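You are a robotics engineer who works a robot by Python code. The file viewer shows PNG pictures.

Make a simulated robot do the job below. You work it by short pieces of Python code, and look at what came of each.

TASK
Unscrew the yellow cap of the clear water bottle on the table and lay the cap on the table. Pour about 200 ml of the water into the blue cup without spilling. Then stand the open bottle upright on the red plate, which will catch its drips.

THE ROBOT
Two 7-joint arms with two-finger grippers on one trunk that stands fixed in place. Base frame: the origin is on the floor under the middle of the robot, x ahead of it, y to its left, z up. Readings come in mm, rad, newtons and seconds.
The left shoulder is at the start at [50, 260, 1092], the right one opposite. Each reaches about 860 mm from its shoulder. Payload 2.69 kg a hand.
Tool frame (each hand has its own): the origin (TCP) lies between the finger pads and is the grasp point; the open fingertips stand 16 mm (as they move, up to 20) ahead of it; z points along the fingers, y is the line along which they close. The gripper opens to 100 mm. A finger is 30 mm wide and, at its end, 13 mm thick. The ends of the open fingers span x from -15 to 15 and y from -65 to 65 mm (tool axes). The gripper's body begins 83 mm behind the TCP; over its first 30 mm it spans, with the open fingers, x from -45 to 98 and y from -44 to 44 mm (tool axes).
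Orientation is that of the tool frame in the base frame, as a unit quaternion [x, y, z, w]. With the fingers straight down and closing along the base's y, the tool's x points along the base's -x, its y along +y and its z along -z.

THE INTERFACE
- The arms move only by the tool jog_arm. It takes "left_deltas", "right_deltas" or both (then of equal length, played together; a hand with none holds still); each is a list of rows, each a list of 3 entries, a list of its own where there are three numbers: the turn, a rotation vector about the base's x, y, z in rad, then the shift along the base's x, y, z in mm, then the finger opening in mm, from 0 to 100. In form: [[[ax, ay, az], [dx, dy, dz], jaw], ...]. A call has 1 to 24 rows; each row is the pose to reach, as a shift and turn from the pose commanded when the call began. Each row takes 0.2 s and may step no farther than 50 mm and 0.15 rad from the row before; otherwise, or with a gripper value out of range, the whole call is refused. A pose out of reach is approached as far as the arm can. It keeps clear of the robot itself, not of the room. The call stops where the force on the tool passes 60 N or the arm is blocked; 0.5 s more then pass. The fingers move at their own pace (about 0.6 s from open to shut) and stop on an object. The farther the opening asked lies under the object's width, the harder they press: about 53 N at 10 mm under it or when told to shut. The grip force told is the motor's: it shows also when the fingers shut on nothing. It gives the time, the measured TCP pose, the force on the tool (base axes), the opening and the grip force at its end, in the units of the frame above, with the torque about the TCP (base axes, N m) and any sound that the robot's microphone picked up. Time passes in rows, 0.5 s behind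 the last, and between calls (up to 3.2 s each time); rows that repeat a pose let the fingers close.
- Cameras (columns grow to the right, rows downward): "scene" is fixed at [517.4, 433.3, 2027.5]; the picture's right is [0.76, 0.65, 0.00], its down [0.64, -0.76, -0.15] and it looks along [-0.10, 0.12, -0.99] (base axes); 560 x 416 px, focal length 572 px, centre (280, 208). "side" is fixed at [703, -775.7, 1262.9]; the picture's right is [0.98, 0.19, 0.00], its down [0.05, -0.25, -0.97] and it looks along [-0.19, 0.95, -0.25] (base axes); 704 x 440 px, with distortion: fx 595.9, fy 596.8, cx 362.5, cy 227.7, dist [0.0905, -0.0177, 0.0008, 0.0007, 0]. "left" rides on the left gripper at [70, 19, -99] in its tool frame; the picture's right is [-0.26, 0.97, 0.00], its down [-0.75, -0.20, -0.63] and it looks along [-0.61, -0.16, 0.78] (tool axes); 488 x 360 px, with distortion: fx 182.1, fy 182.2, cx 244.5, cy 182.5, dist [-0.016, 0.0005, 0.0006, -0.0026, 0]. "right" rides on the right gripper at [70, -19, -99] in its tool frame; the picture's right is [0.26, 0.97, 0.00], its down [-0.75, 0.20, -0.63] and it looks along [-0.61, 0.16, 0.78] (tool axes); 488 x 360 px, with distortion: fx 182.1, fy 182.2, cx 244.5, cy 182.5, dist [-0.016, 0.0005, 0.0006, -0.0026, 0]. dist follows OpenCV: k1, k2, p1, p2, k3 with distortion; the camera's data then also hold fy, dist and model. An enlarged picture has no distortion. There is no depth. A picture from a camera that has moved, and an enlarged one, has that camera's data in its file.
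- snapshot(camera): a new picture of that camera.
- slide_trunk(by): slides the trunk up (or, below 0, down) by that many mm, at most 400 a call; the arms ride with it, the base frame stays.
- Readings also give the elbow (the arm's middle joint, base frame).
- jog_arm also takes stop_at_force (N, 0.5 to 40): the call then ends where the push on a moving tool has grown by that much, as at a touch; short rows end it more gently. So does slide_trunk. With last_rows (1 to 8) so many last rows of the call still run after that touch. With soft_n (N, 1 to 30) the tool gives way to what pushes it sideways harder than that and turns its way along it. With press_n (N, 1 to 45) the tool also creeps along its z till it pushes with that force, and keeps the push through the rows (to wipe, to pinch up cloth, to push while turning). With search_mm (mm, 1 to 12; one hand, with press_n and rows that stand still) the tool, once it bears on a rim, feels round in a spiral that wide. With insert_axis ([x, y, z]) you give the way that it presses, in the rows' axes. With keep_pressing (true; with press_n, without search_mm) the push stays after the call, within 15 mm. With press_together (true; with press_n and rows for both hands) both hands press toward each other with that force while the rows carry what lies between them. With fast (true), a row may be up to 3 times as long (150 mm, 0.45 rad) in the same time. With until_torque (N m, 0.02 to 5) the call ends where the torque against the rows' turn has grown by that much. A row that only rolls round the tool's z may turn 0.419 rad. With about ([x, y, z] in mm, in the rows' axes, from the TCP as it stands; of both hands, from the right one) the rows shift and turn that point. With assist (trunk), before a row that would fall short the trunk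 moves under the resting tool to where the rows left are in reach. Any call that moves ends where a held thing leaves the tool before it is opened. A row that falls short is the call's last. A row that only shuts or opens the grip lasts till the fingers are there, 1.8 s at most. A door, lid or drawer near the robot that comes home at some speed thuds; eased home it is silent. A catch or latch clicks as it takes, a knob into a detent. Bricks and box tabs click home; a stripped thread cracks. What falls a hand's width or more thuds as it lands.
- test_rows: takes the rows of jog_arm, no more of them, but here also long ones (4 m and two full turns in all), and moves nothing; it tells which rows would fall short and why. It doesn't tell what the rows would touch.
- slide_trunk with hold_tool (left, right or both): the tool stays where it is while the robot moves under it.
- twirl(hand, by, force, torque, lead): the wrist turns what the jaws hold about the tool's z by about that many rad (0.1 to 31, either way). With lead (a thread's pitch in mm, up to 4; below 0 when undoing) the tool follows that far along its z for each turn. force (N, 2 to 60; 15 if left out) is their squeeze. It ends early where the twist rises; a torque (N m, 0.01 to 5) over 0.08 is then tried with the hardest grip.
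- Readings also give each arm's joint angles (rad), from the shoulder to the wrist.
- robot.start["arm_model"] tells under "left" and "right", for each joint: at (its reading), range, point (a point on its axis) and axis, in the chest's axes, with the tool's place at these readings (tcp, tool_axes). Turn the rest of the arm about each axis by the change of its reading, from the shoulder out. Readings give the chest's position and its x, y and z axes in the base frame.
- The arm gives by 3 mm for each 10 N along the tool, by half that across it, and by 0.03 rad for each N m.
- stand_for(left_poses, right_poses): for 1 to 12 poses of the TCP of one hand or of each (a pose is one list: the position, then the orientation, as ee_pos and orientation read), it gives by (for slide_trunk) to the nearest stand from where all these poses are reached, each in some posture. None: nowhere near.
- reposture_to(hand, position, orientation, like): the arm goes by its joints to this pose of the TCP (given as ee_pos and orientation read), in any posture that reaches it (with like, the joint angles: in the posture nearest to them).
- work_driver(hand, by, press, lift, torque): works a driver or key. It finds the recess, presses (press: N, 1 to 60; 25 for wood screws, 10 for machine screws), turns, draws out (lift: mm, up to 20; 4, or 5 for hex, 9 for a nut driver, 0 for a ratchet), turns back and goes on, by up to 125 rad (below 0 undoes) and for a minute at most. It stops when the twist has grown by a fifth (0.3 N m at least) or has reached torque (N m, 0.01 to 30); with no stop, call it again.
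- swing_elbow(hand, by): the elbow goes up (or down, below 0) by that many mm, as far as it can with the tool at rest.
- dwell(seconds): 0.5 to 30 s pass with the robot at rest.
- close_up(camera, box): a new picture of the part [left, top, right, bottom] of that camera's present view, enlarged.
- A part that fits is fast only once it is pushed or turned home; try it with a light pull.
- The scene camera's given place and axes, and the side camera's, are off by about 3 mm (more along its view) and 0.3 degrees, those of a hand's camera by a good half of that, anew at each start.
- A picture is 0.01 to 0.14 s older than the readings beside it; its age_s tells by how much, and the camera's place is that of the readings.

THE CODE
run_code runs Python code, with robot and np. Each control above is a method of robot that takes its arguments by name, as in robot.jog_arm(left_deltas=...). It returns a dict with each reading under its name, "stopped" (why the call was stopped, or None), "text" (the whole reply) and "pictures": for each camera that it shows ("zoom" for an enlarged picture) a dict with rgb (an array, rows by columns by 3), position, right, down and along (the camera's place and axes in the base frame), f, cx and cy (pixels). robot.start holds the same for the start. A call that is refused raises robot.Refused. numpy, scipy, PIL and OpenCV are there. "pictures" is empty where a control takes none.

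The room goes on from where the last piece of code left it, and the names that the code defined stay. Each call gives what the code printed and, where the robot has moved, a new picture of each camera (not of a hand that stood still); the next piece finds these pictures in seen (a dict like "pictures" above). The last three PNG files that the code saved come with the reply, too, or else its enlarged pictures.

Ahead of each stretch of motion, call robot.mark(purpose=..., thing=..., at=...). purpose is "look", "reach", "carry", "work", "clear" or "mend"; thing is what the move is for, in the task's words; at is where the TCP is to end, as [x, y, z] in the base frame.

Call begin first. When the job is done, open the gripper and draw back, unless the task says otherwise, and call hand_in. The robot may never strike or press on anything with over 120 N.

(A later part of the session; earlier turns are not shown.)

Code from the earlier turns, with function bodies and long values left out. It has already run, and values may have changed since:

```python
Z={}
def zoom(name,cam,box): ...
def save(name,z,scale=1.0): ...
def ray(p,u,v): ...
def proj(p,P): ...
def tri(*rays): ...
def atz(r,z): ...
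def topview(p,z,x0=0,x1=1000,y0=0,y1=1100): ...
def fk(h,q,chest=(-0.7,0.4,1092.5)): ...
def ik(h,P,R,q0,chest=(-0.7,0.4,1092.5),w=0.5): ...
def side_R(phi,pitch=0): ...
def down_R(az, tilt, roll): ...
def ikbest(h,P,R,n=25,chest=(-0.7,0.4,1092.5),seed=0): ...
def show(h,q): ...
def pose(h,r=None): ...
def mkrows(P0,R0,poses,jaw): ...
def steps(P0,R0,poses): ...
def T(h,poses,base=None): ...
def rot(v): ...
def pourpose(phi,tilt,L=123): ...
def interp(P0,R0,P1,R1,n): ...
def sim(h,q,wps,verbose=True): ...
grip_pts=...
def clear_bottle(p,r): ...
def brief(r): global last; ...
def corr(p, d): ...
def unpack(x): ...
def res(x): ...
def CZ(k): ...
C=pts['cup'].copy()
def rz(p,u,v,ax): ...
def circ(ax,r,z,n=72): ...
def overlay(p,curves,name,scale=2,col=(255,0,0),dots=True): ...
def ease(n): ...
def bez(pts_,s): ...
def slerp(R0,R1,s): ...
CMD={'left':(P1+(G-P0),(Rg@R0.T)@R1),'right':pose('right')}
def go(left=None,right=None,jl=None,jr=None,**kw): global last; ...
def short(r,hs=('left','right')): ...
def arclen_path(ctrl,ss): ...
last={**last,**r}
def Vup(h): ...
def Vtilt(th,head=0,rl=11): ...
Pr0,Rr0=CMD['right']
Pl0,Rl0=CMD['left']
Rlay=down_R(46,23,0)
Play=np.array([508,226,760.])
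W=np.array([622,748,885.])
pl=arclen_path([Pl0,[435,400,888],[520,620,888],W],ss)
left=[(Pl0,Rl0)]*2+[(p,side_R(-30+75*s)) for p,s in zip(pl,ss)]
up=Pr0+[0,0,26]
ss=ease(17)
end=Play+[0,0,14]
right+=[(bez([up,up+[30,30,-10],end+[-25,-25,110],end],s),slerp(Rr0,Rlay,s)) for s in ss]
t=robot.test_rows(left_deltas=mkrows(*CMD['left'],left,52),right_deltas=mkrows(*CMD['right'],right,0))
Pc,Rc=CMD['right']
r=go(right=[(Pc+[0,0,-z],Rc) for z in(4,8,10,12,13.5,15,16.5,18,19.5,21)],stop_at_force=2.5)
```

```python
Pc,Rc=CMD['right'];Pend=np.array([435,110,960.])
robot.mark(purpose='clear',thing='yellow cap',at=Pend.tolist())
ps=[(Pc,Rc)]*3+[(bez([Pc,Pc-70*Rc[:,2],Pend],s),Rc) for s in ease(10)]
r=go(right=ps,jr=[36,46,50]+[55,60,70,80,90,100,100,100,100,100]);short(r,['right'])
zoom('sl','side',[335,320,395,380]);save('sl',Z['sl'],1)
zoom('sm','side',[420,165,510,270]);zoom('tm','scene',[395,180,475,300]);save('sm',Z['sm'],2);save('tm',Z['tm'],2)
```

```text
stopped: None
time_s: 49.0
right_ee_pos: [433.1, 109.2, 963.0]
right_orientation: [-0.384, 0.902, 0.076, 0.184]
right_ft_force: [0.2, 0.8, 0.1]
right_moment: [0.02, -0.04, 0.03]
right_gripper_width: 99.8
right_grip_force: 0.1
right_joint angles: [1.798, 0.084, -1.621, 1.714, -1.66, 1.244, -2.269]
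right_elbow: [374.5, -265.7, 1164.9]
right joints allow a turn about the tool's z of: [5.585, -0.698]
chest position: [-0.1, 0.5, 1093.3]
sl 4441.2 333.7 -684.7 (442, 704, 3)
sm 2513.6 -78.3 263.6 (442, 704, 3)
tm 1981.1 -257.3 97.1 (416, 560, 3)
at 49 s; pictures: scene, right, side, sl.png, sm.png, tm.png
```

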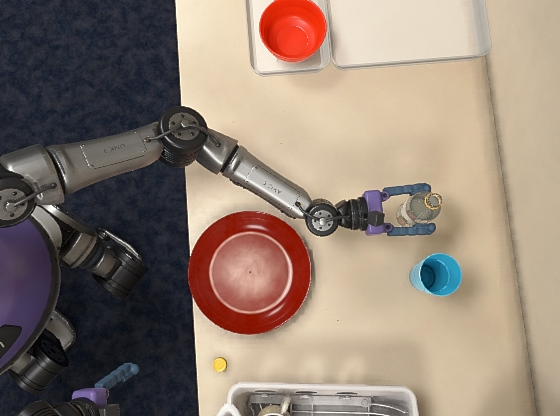

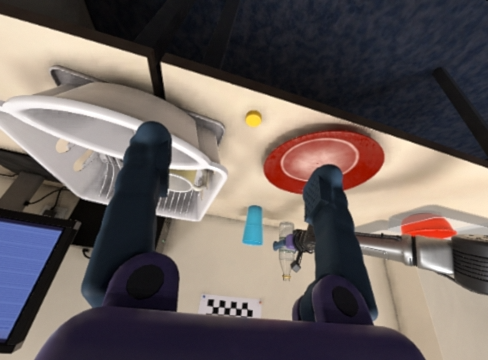

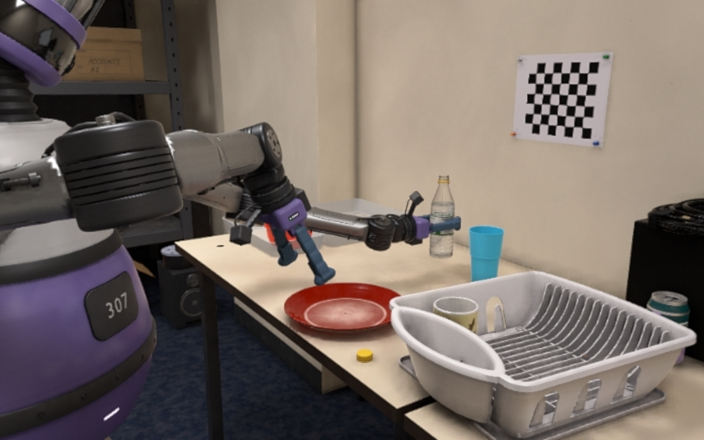

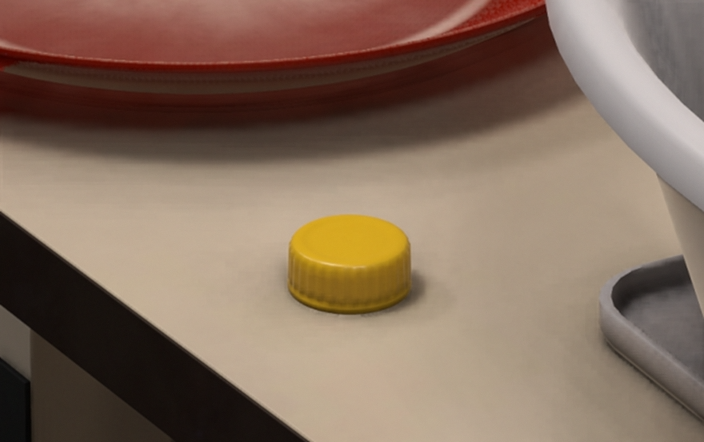

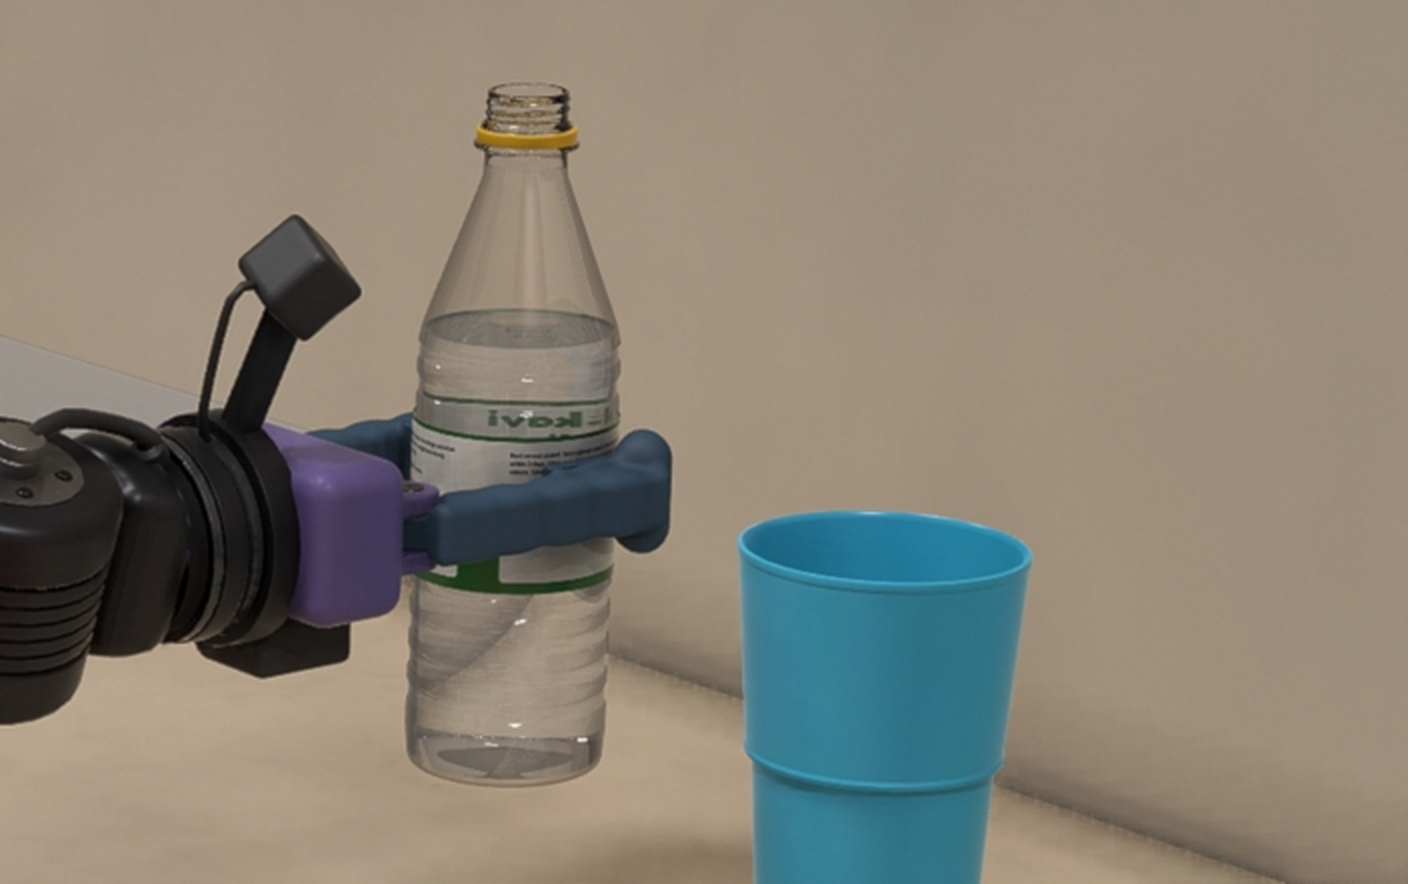

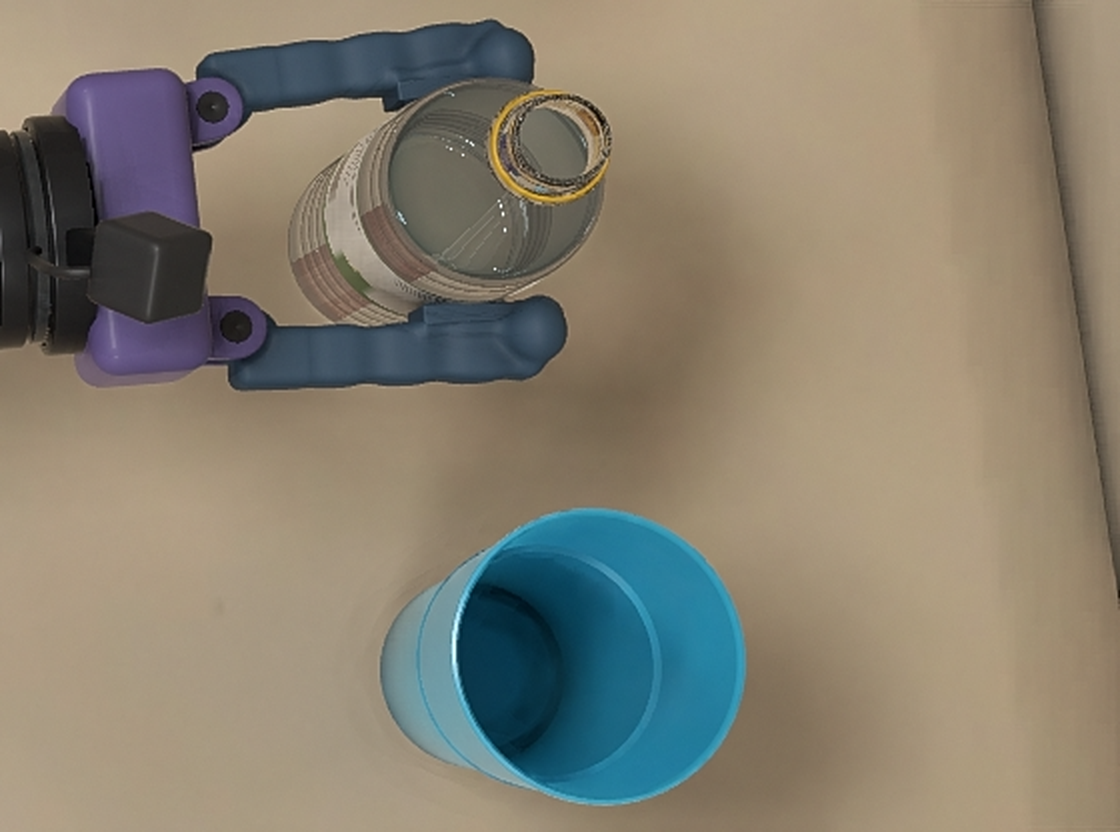

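```python
m,e_=tri(ray(CZ('sm'),529/2,91/2),ray(CZ('tm'),561/2,140/2));print(m,e_)
print('mouth in tool (cmd)',(m-CMD['left'][0])@CMD['left'][1],'(meas)',(m-pose('left')[0])@pose('left')[1])
LIP=np.array([119,12.5,-3.7]);RW=side_R(45);E=RW[:,1]
def pp(th,back=10,h=None):
    R=RW@rot([0,0,np.radians(th)])
    if h is None: h=np.interp(th,[70,76,87],[27,23,18])
    return C-back*E+[0,0,h]-R@LIP,R
oprof=np.array([(0,30),(5,32),(134,32.5),(138,31.3),(187,13.2),(193,13),(195,17),(200,16),(203,14),(214,13)])
hh=np.arange(0,214.1,2);aa=np.linspace(0,2*np.pi,36)
bpts=np.array([[h_-95,r_*np.cos(a),-3.7+r_*np.sin(a)] for h_,r_ in zip(hh,np.interp(hh,oprof[:,0],oprof[:,1])) for a in aa])
def cupclear(P,R,pts_=None):
    Wp=P+(np.vstack([bpts,grip_pts*[1,.75,1]]) if pts_ is None else pts_)@R.T
    rr=np.hypot(Wp[:,0]-C[0],Wp[:,1]-C[1]);return np.hypot(np.maximum(rr-42,0),np.maximum(Wp[:,2]-C[2],0)).min()
Pc,Rc=CMD['left'];P70,R70=pp(70)
tilt=[(Pc+(P70-Pc)*min(1,s*1.0)+[0,0,8*np.sin(np.pi*s)],RW@rot([0,0,np.radians(70*s)])) for s in ease(18)]
print([round(cupclear(*p)) for p in tilt],[round(cupclear(*pp(t))) for t in(74,78,82,86,90)],steps(Pc,Rc,tilt)[1].max())
t=T('left',tilt+[pp(80),pp(88),pp(92)],CMD['left']);print(t)
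if 'every row' in t and abs(((m-Pc)@Rc-[119,0,-3.7])).max()<3.5:
    robot.mark(purpose='work',thing='pour water into the blue cup',at=pp(86)[0].tolist())
    r=go(left=tilt);short(r,['left'])
    zoom('sm','side',[420,185,510,260]);zoom('tm','scene',[405,235,470,300]);zoom('rm','right',[230,205,320,275]);save('sm',Z['sm'],2);save('tm',Z['tm'],2);save('rm',Z['rm'],2)
```

```text
[ 619.2  743.9 1003.1] [0.005056976676927867, 0.005056976676899406]
mouth in tool (cmd) [118.1   0.9  -4.9] (meas) [116.6   0.8  -4.4]
[43, 43, 43, 41, 40, 39, 39, 39, 40, 40, 36, 31, 26, 21, 16, 12, 10, 9] [9, 10, 11, 12, 14] 0.10139189824685861
every row is in reach
stopped: None
time_s: 53.0
left_ee_pos: [644.0, 759.7, 883.6]
left_orientation: [0.69, -0.155, 0.38, -0.596]
left_ft_force: [-0.6, -0.4, -4.2]
left_moment: [0.0, -0.07, 0.01]
left_gripper_width: 59.1
left_grip_force: 32.7
left_joint angles: [0.878, 1.004, -1.031, 0.848, -0.639, -0.62, -2.299]
left_elbow: [207.4, 526.1, 980.1]
left joints allow a turn about the tool's z of: [0.873, -6.283]
chest position: [-0.1, 0.5, 1093.3]
sm 3519.0 -250.7 251.3 (442, 704, 3)
tm 3657.4 -728.0 -172.8 (416, 560, 3)
rm 926.6 86.5 -114.6 (360, 488, 3)
at 53 s; pictures: scene, left, side, sm.png, tm.png, rm.png
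```

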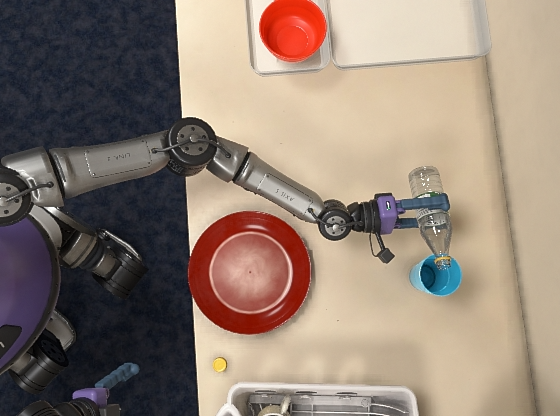

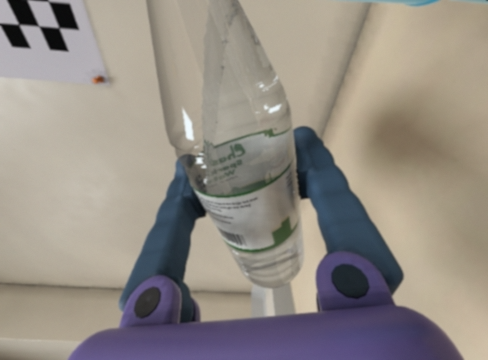

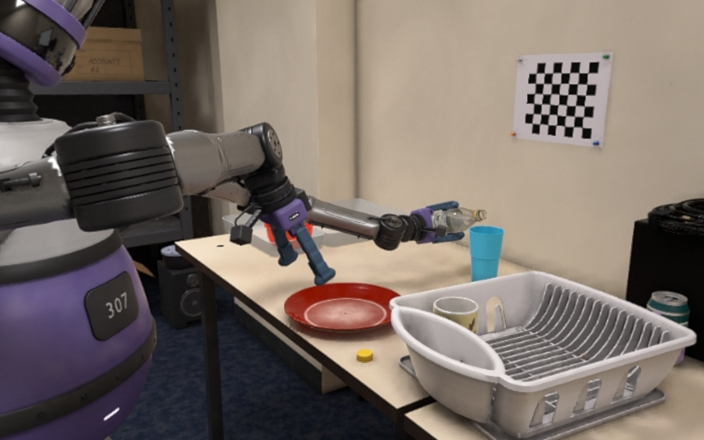

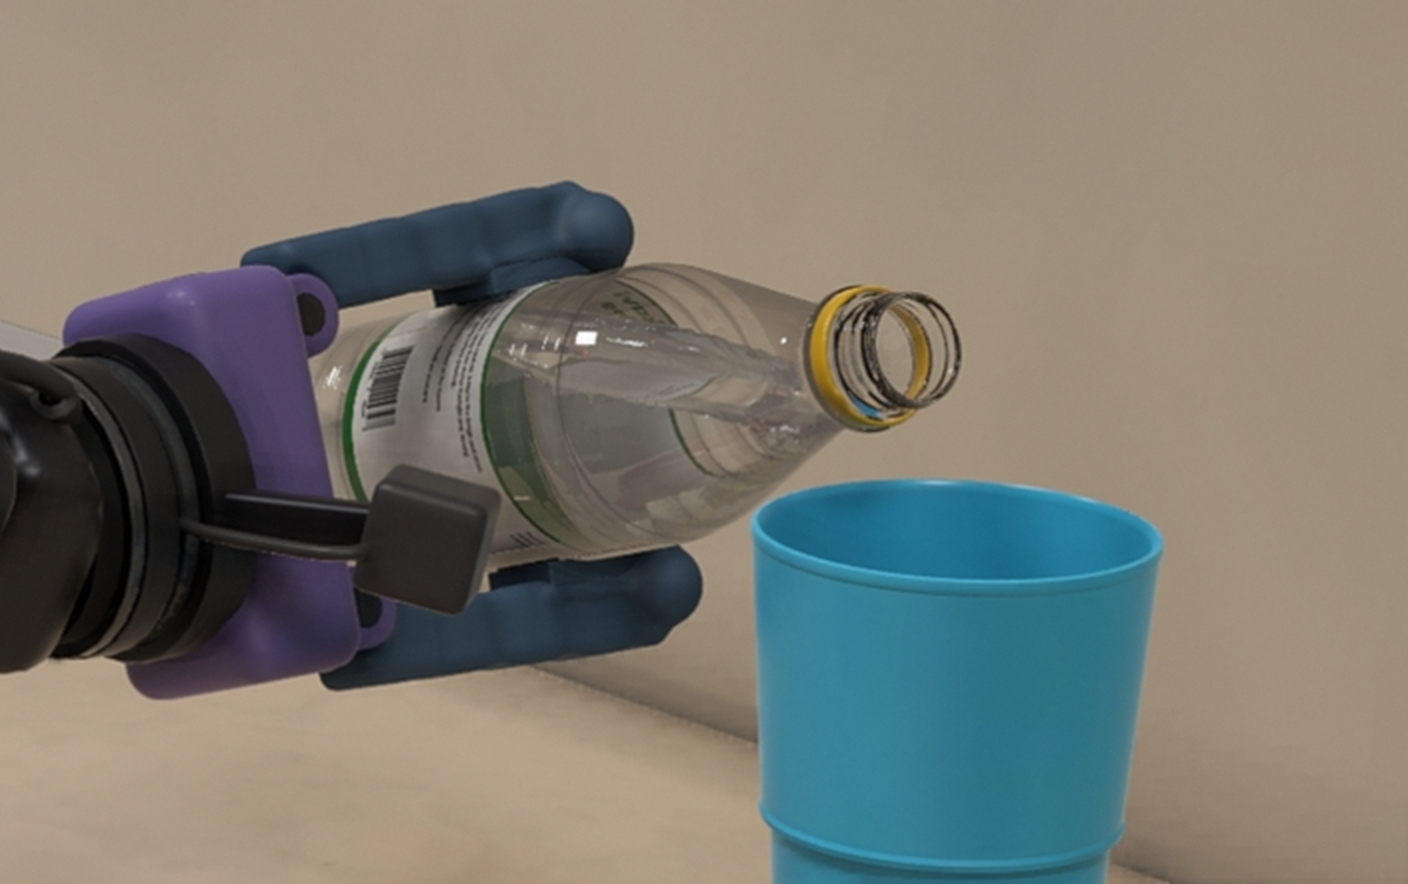

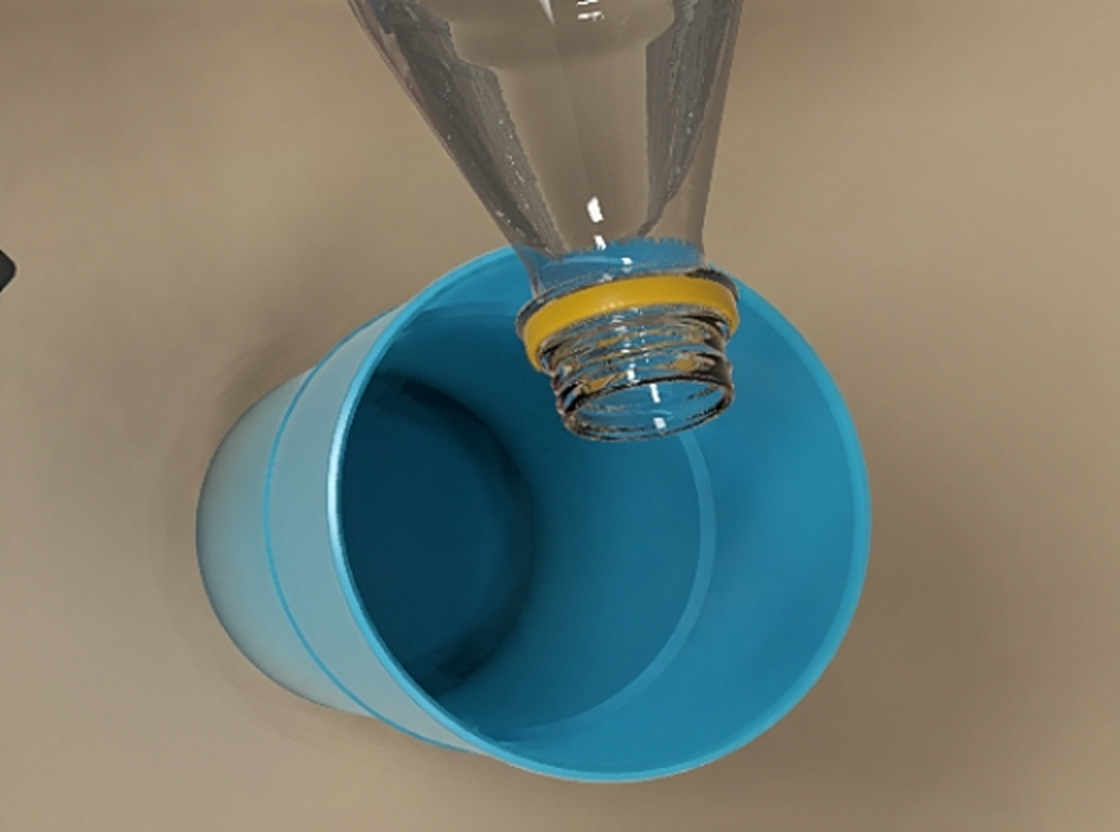

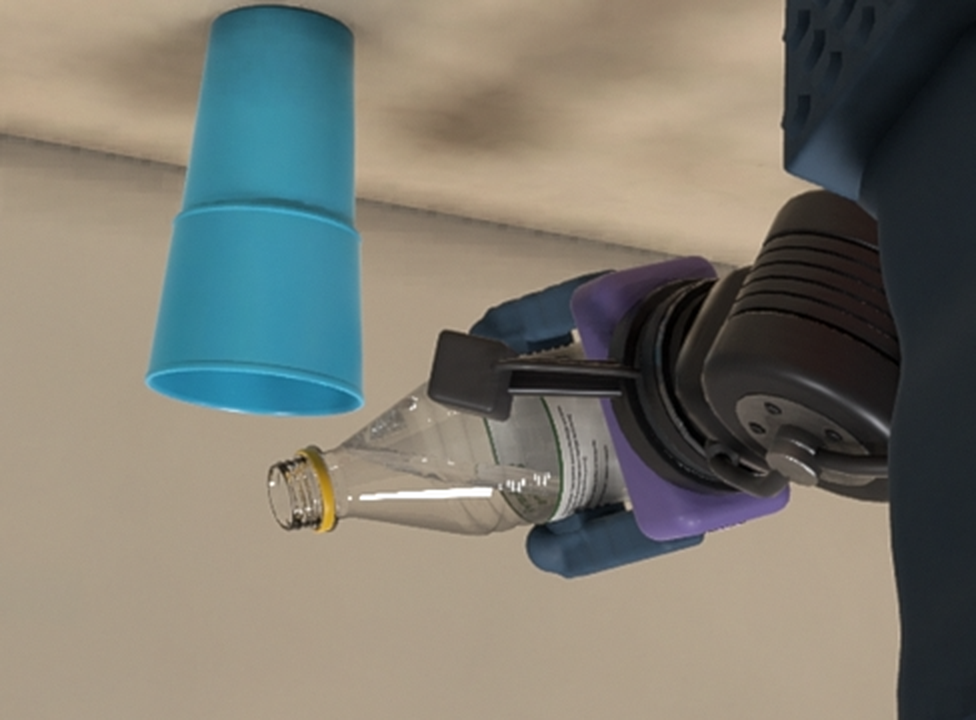

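```python
m,e_=tri(ray(CZ('sm'),917/2,350/2),ray(CZ('tm'),647/2,410/2));print(m,e_)
print('mouth in tool (cmd)',(m-CMD['left'][0])@CMD['left'][1],'rel cup',(m-C)@np.stack([E,RW[:,2],[0,0,1]],1))
r=robot.dwell(seconds=8);last={**last,**r};short(r,['left','right'])
Z['tm0']=zoom('tm','scene',[405,235,470,300]);zoom('rm','right',[245,230,305,270]);save('rm',Z['rm'],2)
```

```text
[720.9 677.2 921.5] [0.07446496718305912, 0.0744649671831706]
mouth in tool (cmd) [118.8   3.   -4.6] rel cup [-13.4  -0.9  35.9]
stopped: None
time_s: 61.5
left_ee_pos: [644.0, 759.8, 883.5]
left_orientation: [0.69, -0.155, 0.38, -0.596]
left_ft_force: [0.0, 0.1, -4.4]
left_mean force: [-0.13, 0.01, -4.21]
left_moment: [-0.01, -0.06, 0.01]
left_gripper_width: 59.1
left_grip_force: 33.2
left_joint angles: [0.878, 1.004, -1.031, 0.848, -0.641, -0.62, -2.299]
left_elbow: [207.4, 526.1, 980.1]
right_ee_pos: [433.5, 109.5, 962.7]
right_orientation: [-0.384, 0.902, 0.076, 0.184]
right_ft_force: [-0.5, 0.4, 0.1]
right_mean force: [0.05, 0.03, -0.01]
right_moment: [-0.01, 0.01, 0.02]
right_gripper_width: 99.8
right_grip_force: 0.0
right_joint angles: [1.796, 0.082, -1.621, 1.71, -1.66, 1.244, -2.271]
right_elbow: [371.7, -267.0, 1167.3]
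chest position: [-0.1, 0.5, 1093.3]
tm 3657.4 -728.0 -172.8 (416, 560, 3)
rm 1466.7 -4.3 -365.9 (360, 488, 3)
at 62 s; pictures: scene, side, rm.png
```

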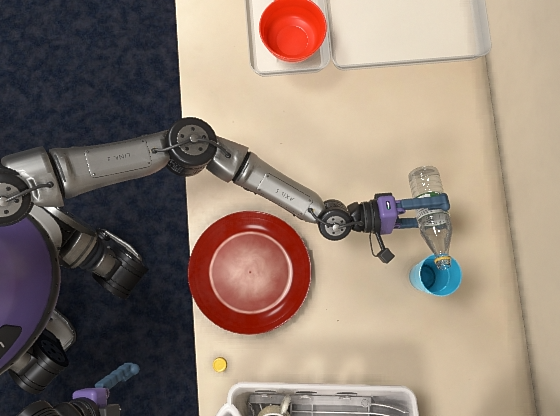

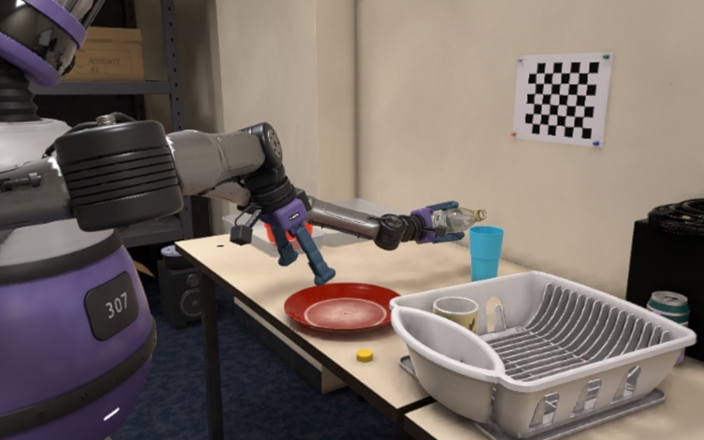

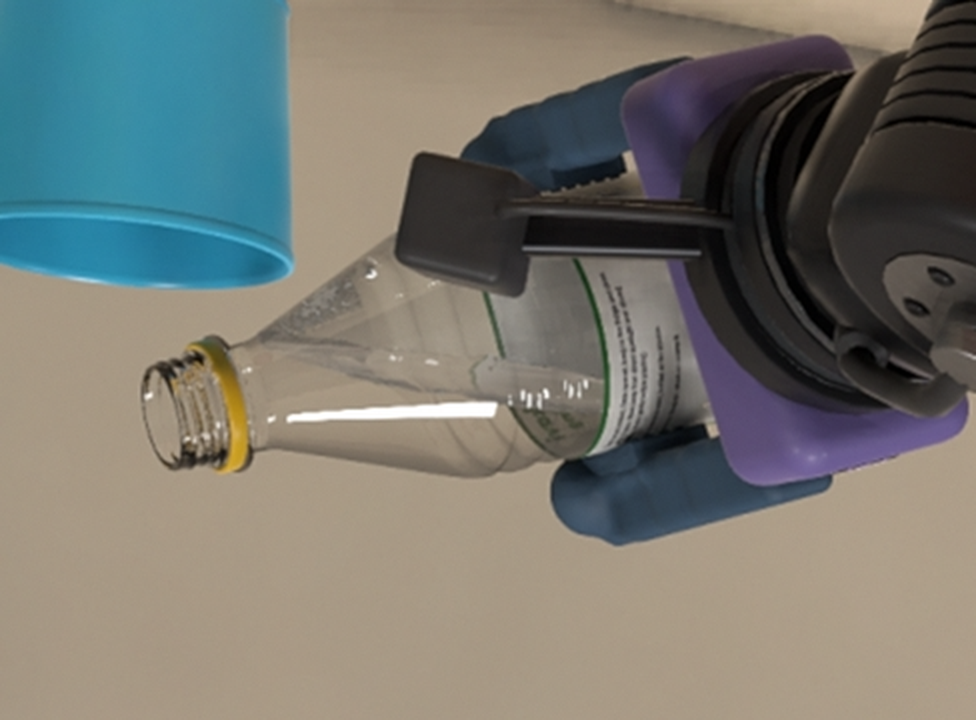

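```python
def pq(th): return pp(th,back=10,h=np.interp(th,[70,76,87],[27,25,20]))
ths=np.interp(np.arange(1,19),[0,1,5,17,18],[70,70.8,76.5,84.2,84.5])
r=go(left=[pq(t) for t in ths]);short(r,['left'])
zoom('sm','side',[440,190,520,260]);zoom('tm','scene',[405,235,470,300]);zoom('rm','right',[235,215,315,275]);save('sm',Z['sm'],2);save('tm',Z['tm'],2);save('rm',Z['rm'],2)
```

```text
stopped: None
time_s: 65.4
left_ee_pos: [641.3, 763.0, 910.2]
left_orientation: [0.667, -0.24, 0.301, -0.637]
left_ft_force: [0.3, 0.8, -4.5]
left_moment: [-0.03, -0.01, -0.02]
left_gripper_width: 59.1
left_grip_force: 32.7
left_joint angles: [0.93, 1.063, -1.093, 0.92, -0.534, -0.635, -2.615]
left_elbow: [197.2, 542.9, 997.1]
left joints allow a turn about the tool's z of: [0.524, -6.283]
chest position: [-0.2, 0.5, 1093.3]
sm 3770.3 -387.5 237.7 (442, 704, 3)
tm 3657.4 -728.0 -172.8 (416, 560, 3)
rm 1079.2 60.8 -192.7 (360, 488, 3)
at 66 s; pictures: scene, left, side, sm.png, tm.png, rm.png
```

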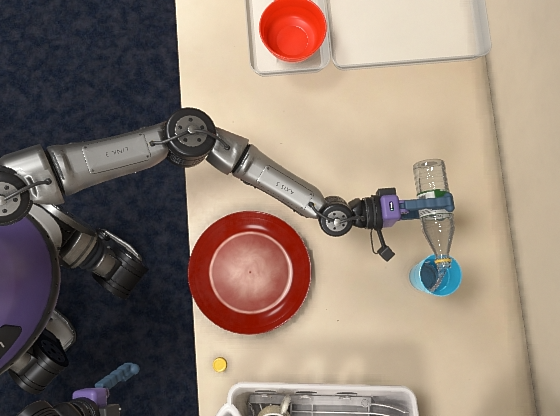

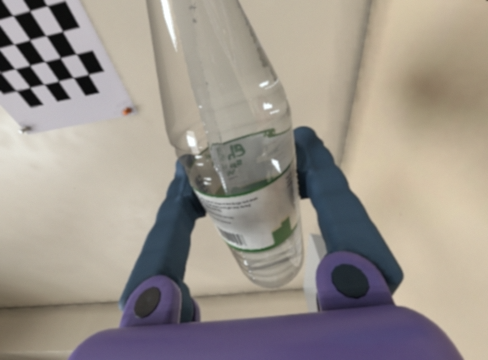

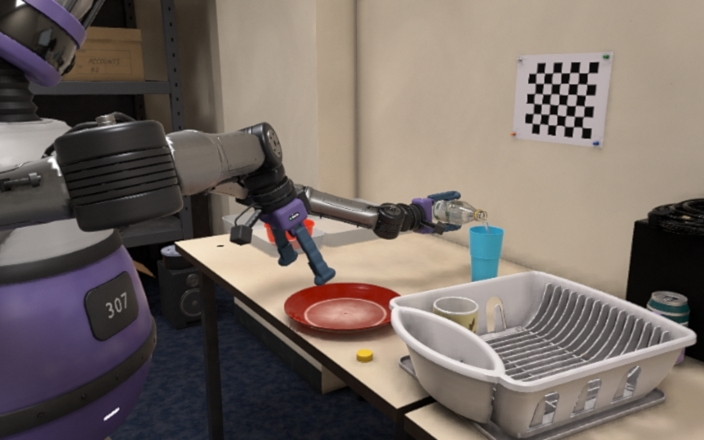

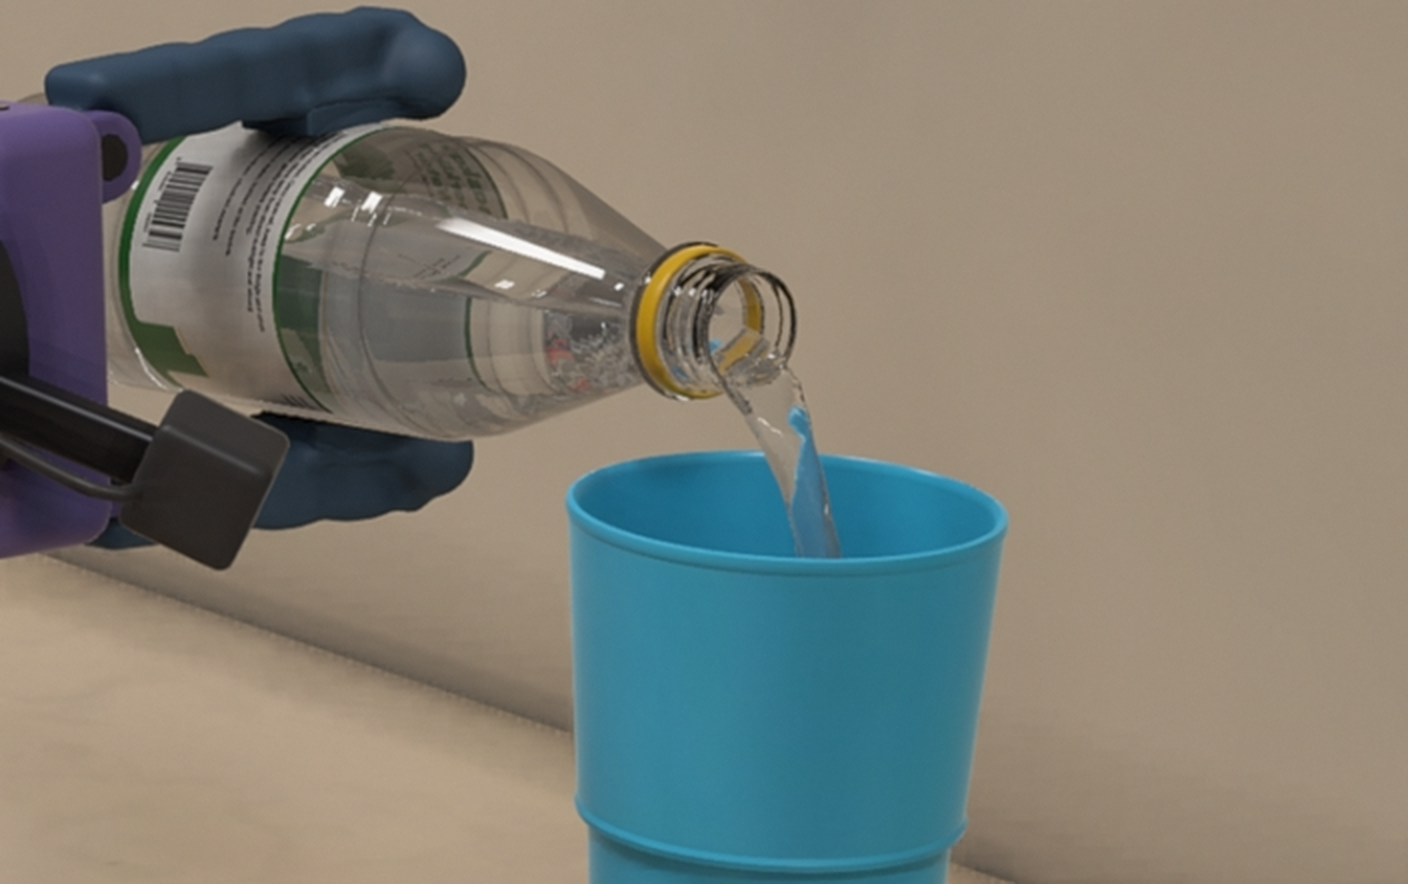

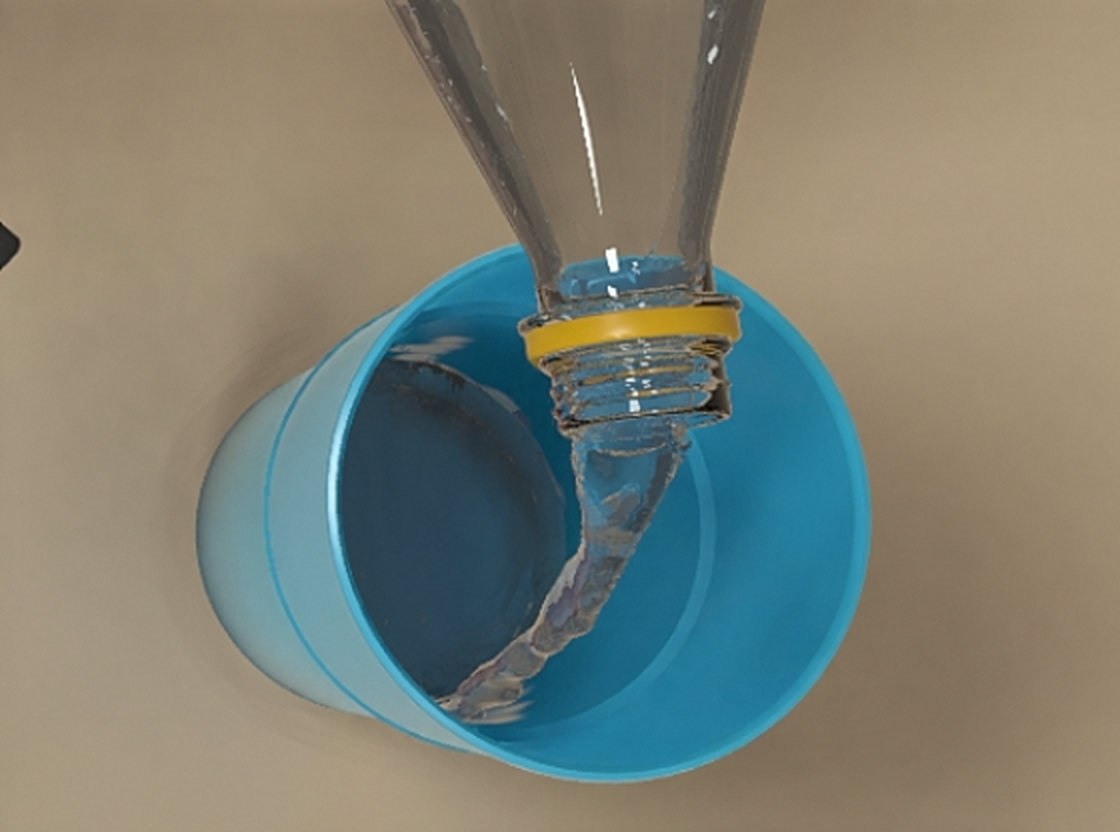

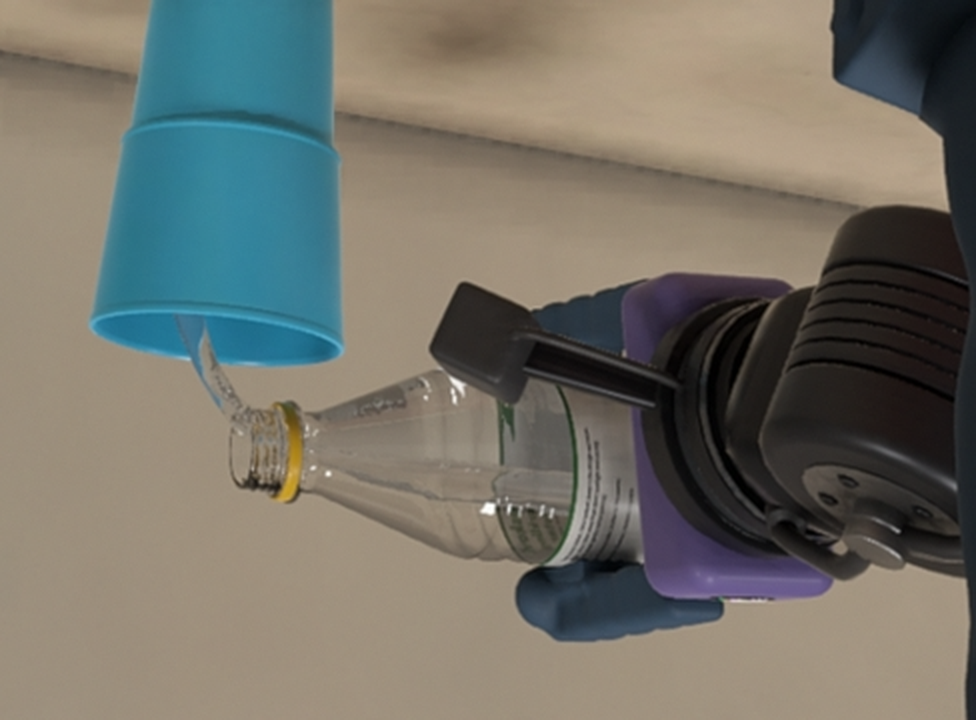

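```python
cz=np.arange(740,886,0.25);cr=np.interp(cz,[740,817,822,885],[28.7,33.4,36,40.3]);cv=np.cumsum(np.pi*cr**2)*0.25/1000
def lvl(v): return np.interp(v,cv,cz)
def cupov(name,vols=(100,150,200,243)):
    z=zoom('tm','scene',[405,245,470,302]);cur=[]
    for v in vols:
        zz=lvl(v);c=circ(C,np.interp(zz,cz,cr),zz,48);cur.append(c)
    overlay(CZ('tm'),cur,name);save(name+'r',z,2)
r=robot.dwell(seconds=1.0);last={**last,**r};print(r['time_s'],r['left_mean force'])
cupov('c1');zoom('sm','side',[440,190,520,260]);save('sm',Z['sm'],1)
```

```text
69.7 [-0.19, 0.01, -3.17]
tm 4170.8 -869.5 -270.0 (416, 560, 3)
sm 3770.3 -387.5 237.7 (442, 704, 3)
at 70 s; pictures: scene, side, c1.png, c1r.png, sm.png
```

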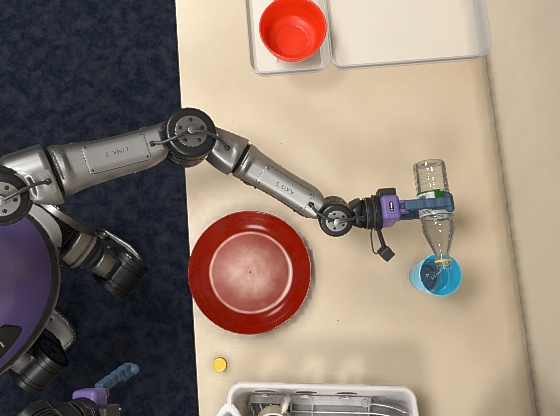

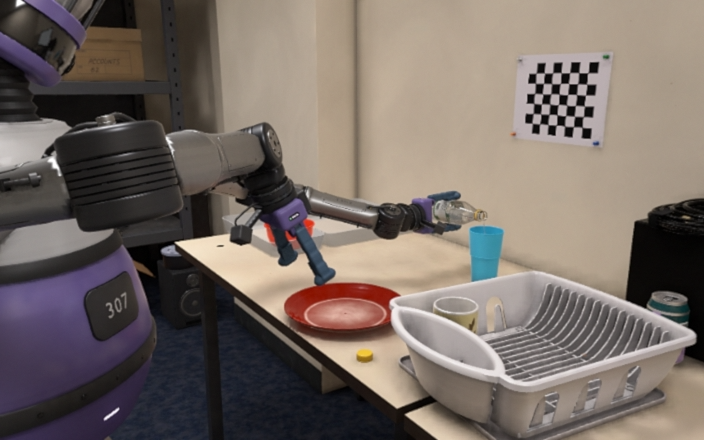

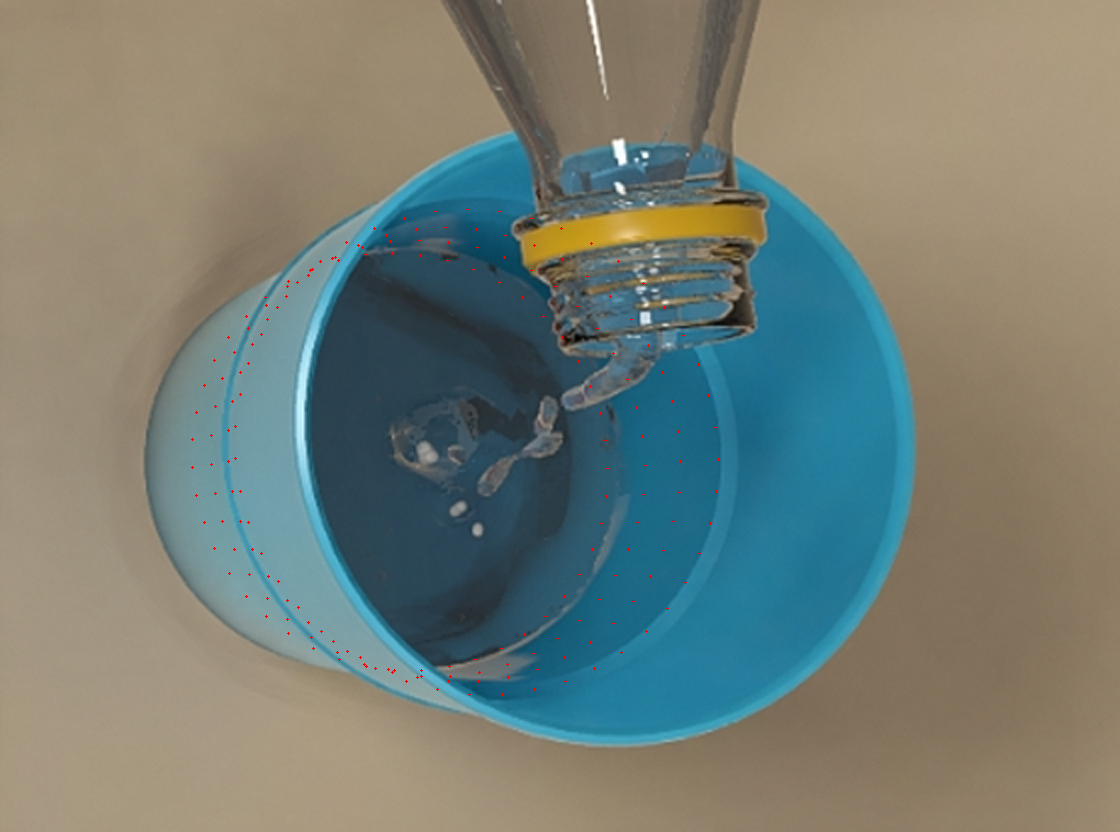

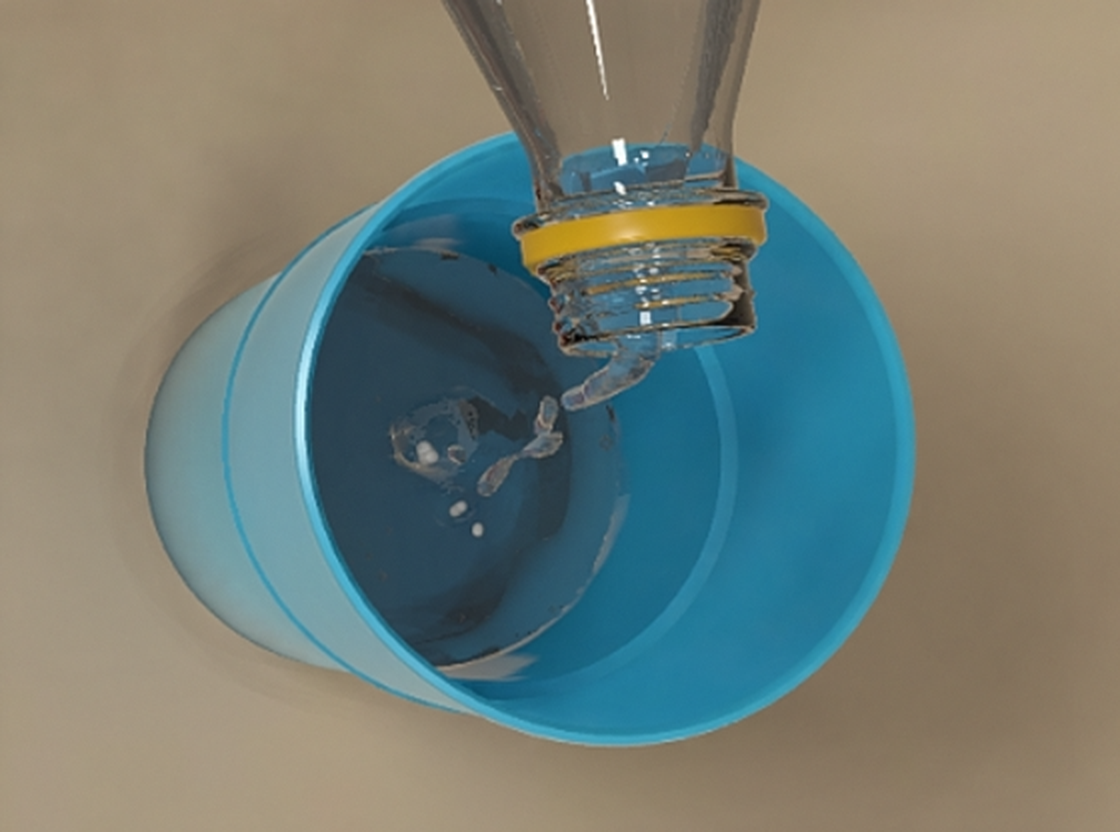

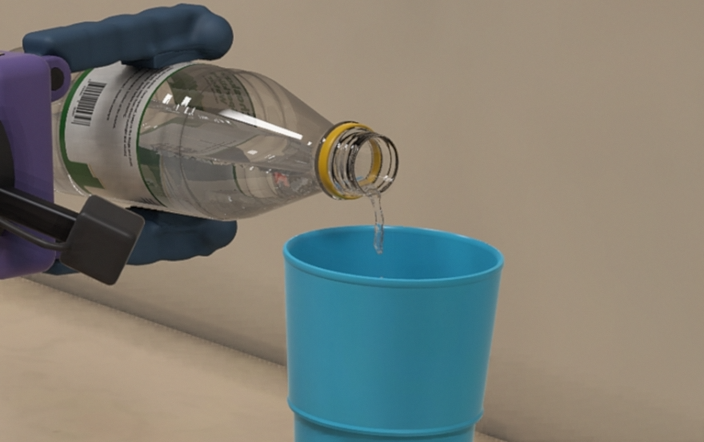

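```python
cupov('c0')
r=go(left=[pq(84.5+3.1*s) for s in ease(6)]);print(r['time_s'],r['stopped'],r['left_joint angles'])
r=robot.dwell(seconds=2.0);print(r['time_s'],r['left_mean force'])
r=robot.dwell(seconds=2.0);last={**last,**r};print(r['time_s'],r['left_mean force'])
cupov('c1');zoom('sm','side',[440,190,520,260]);save('sm',Z['sm'],1)
```

```text
tm 4170.8 -869.5 -270.0 (416, 560, 3)
75.9 None [0.944, 1.065, -1.107, 0.92, -0.529, -0.635, -2.67]
77.9 [-0.02, -0.06, -2.71]
79.9 [0.11, 0.05, -2.23]
tm 4170.8 -869.5 -270.0 (416, 560, 3)
sm 3770.3 -387.5 237.7 (442, 704, 3)
at 81 s; pictures: scene, left, side, c1.png, c1r.png, sm.png
```

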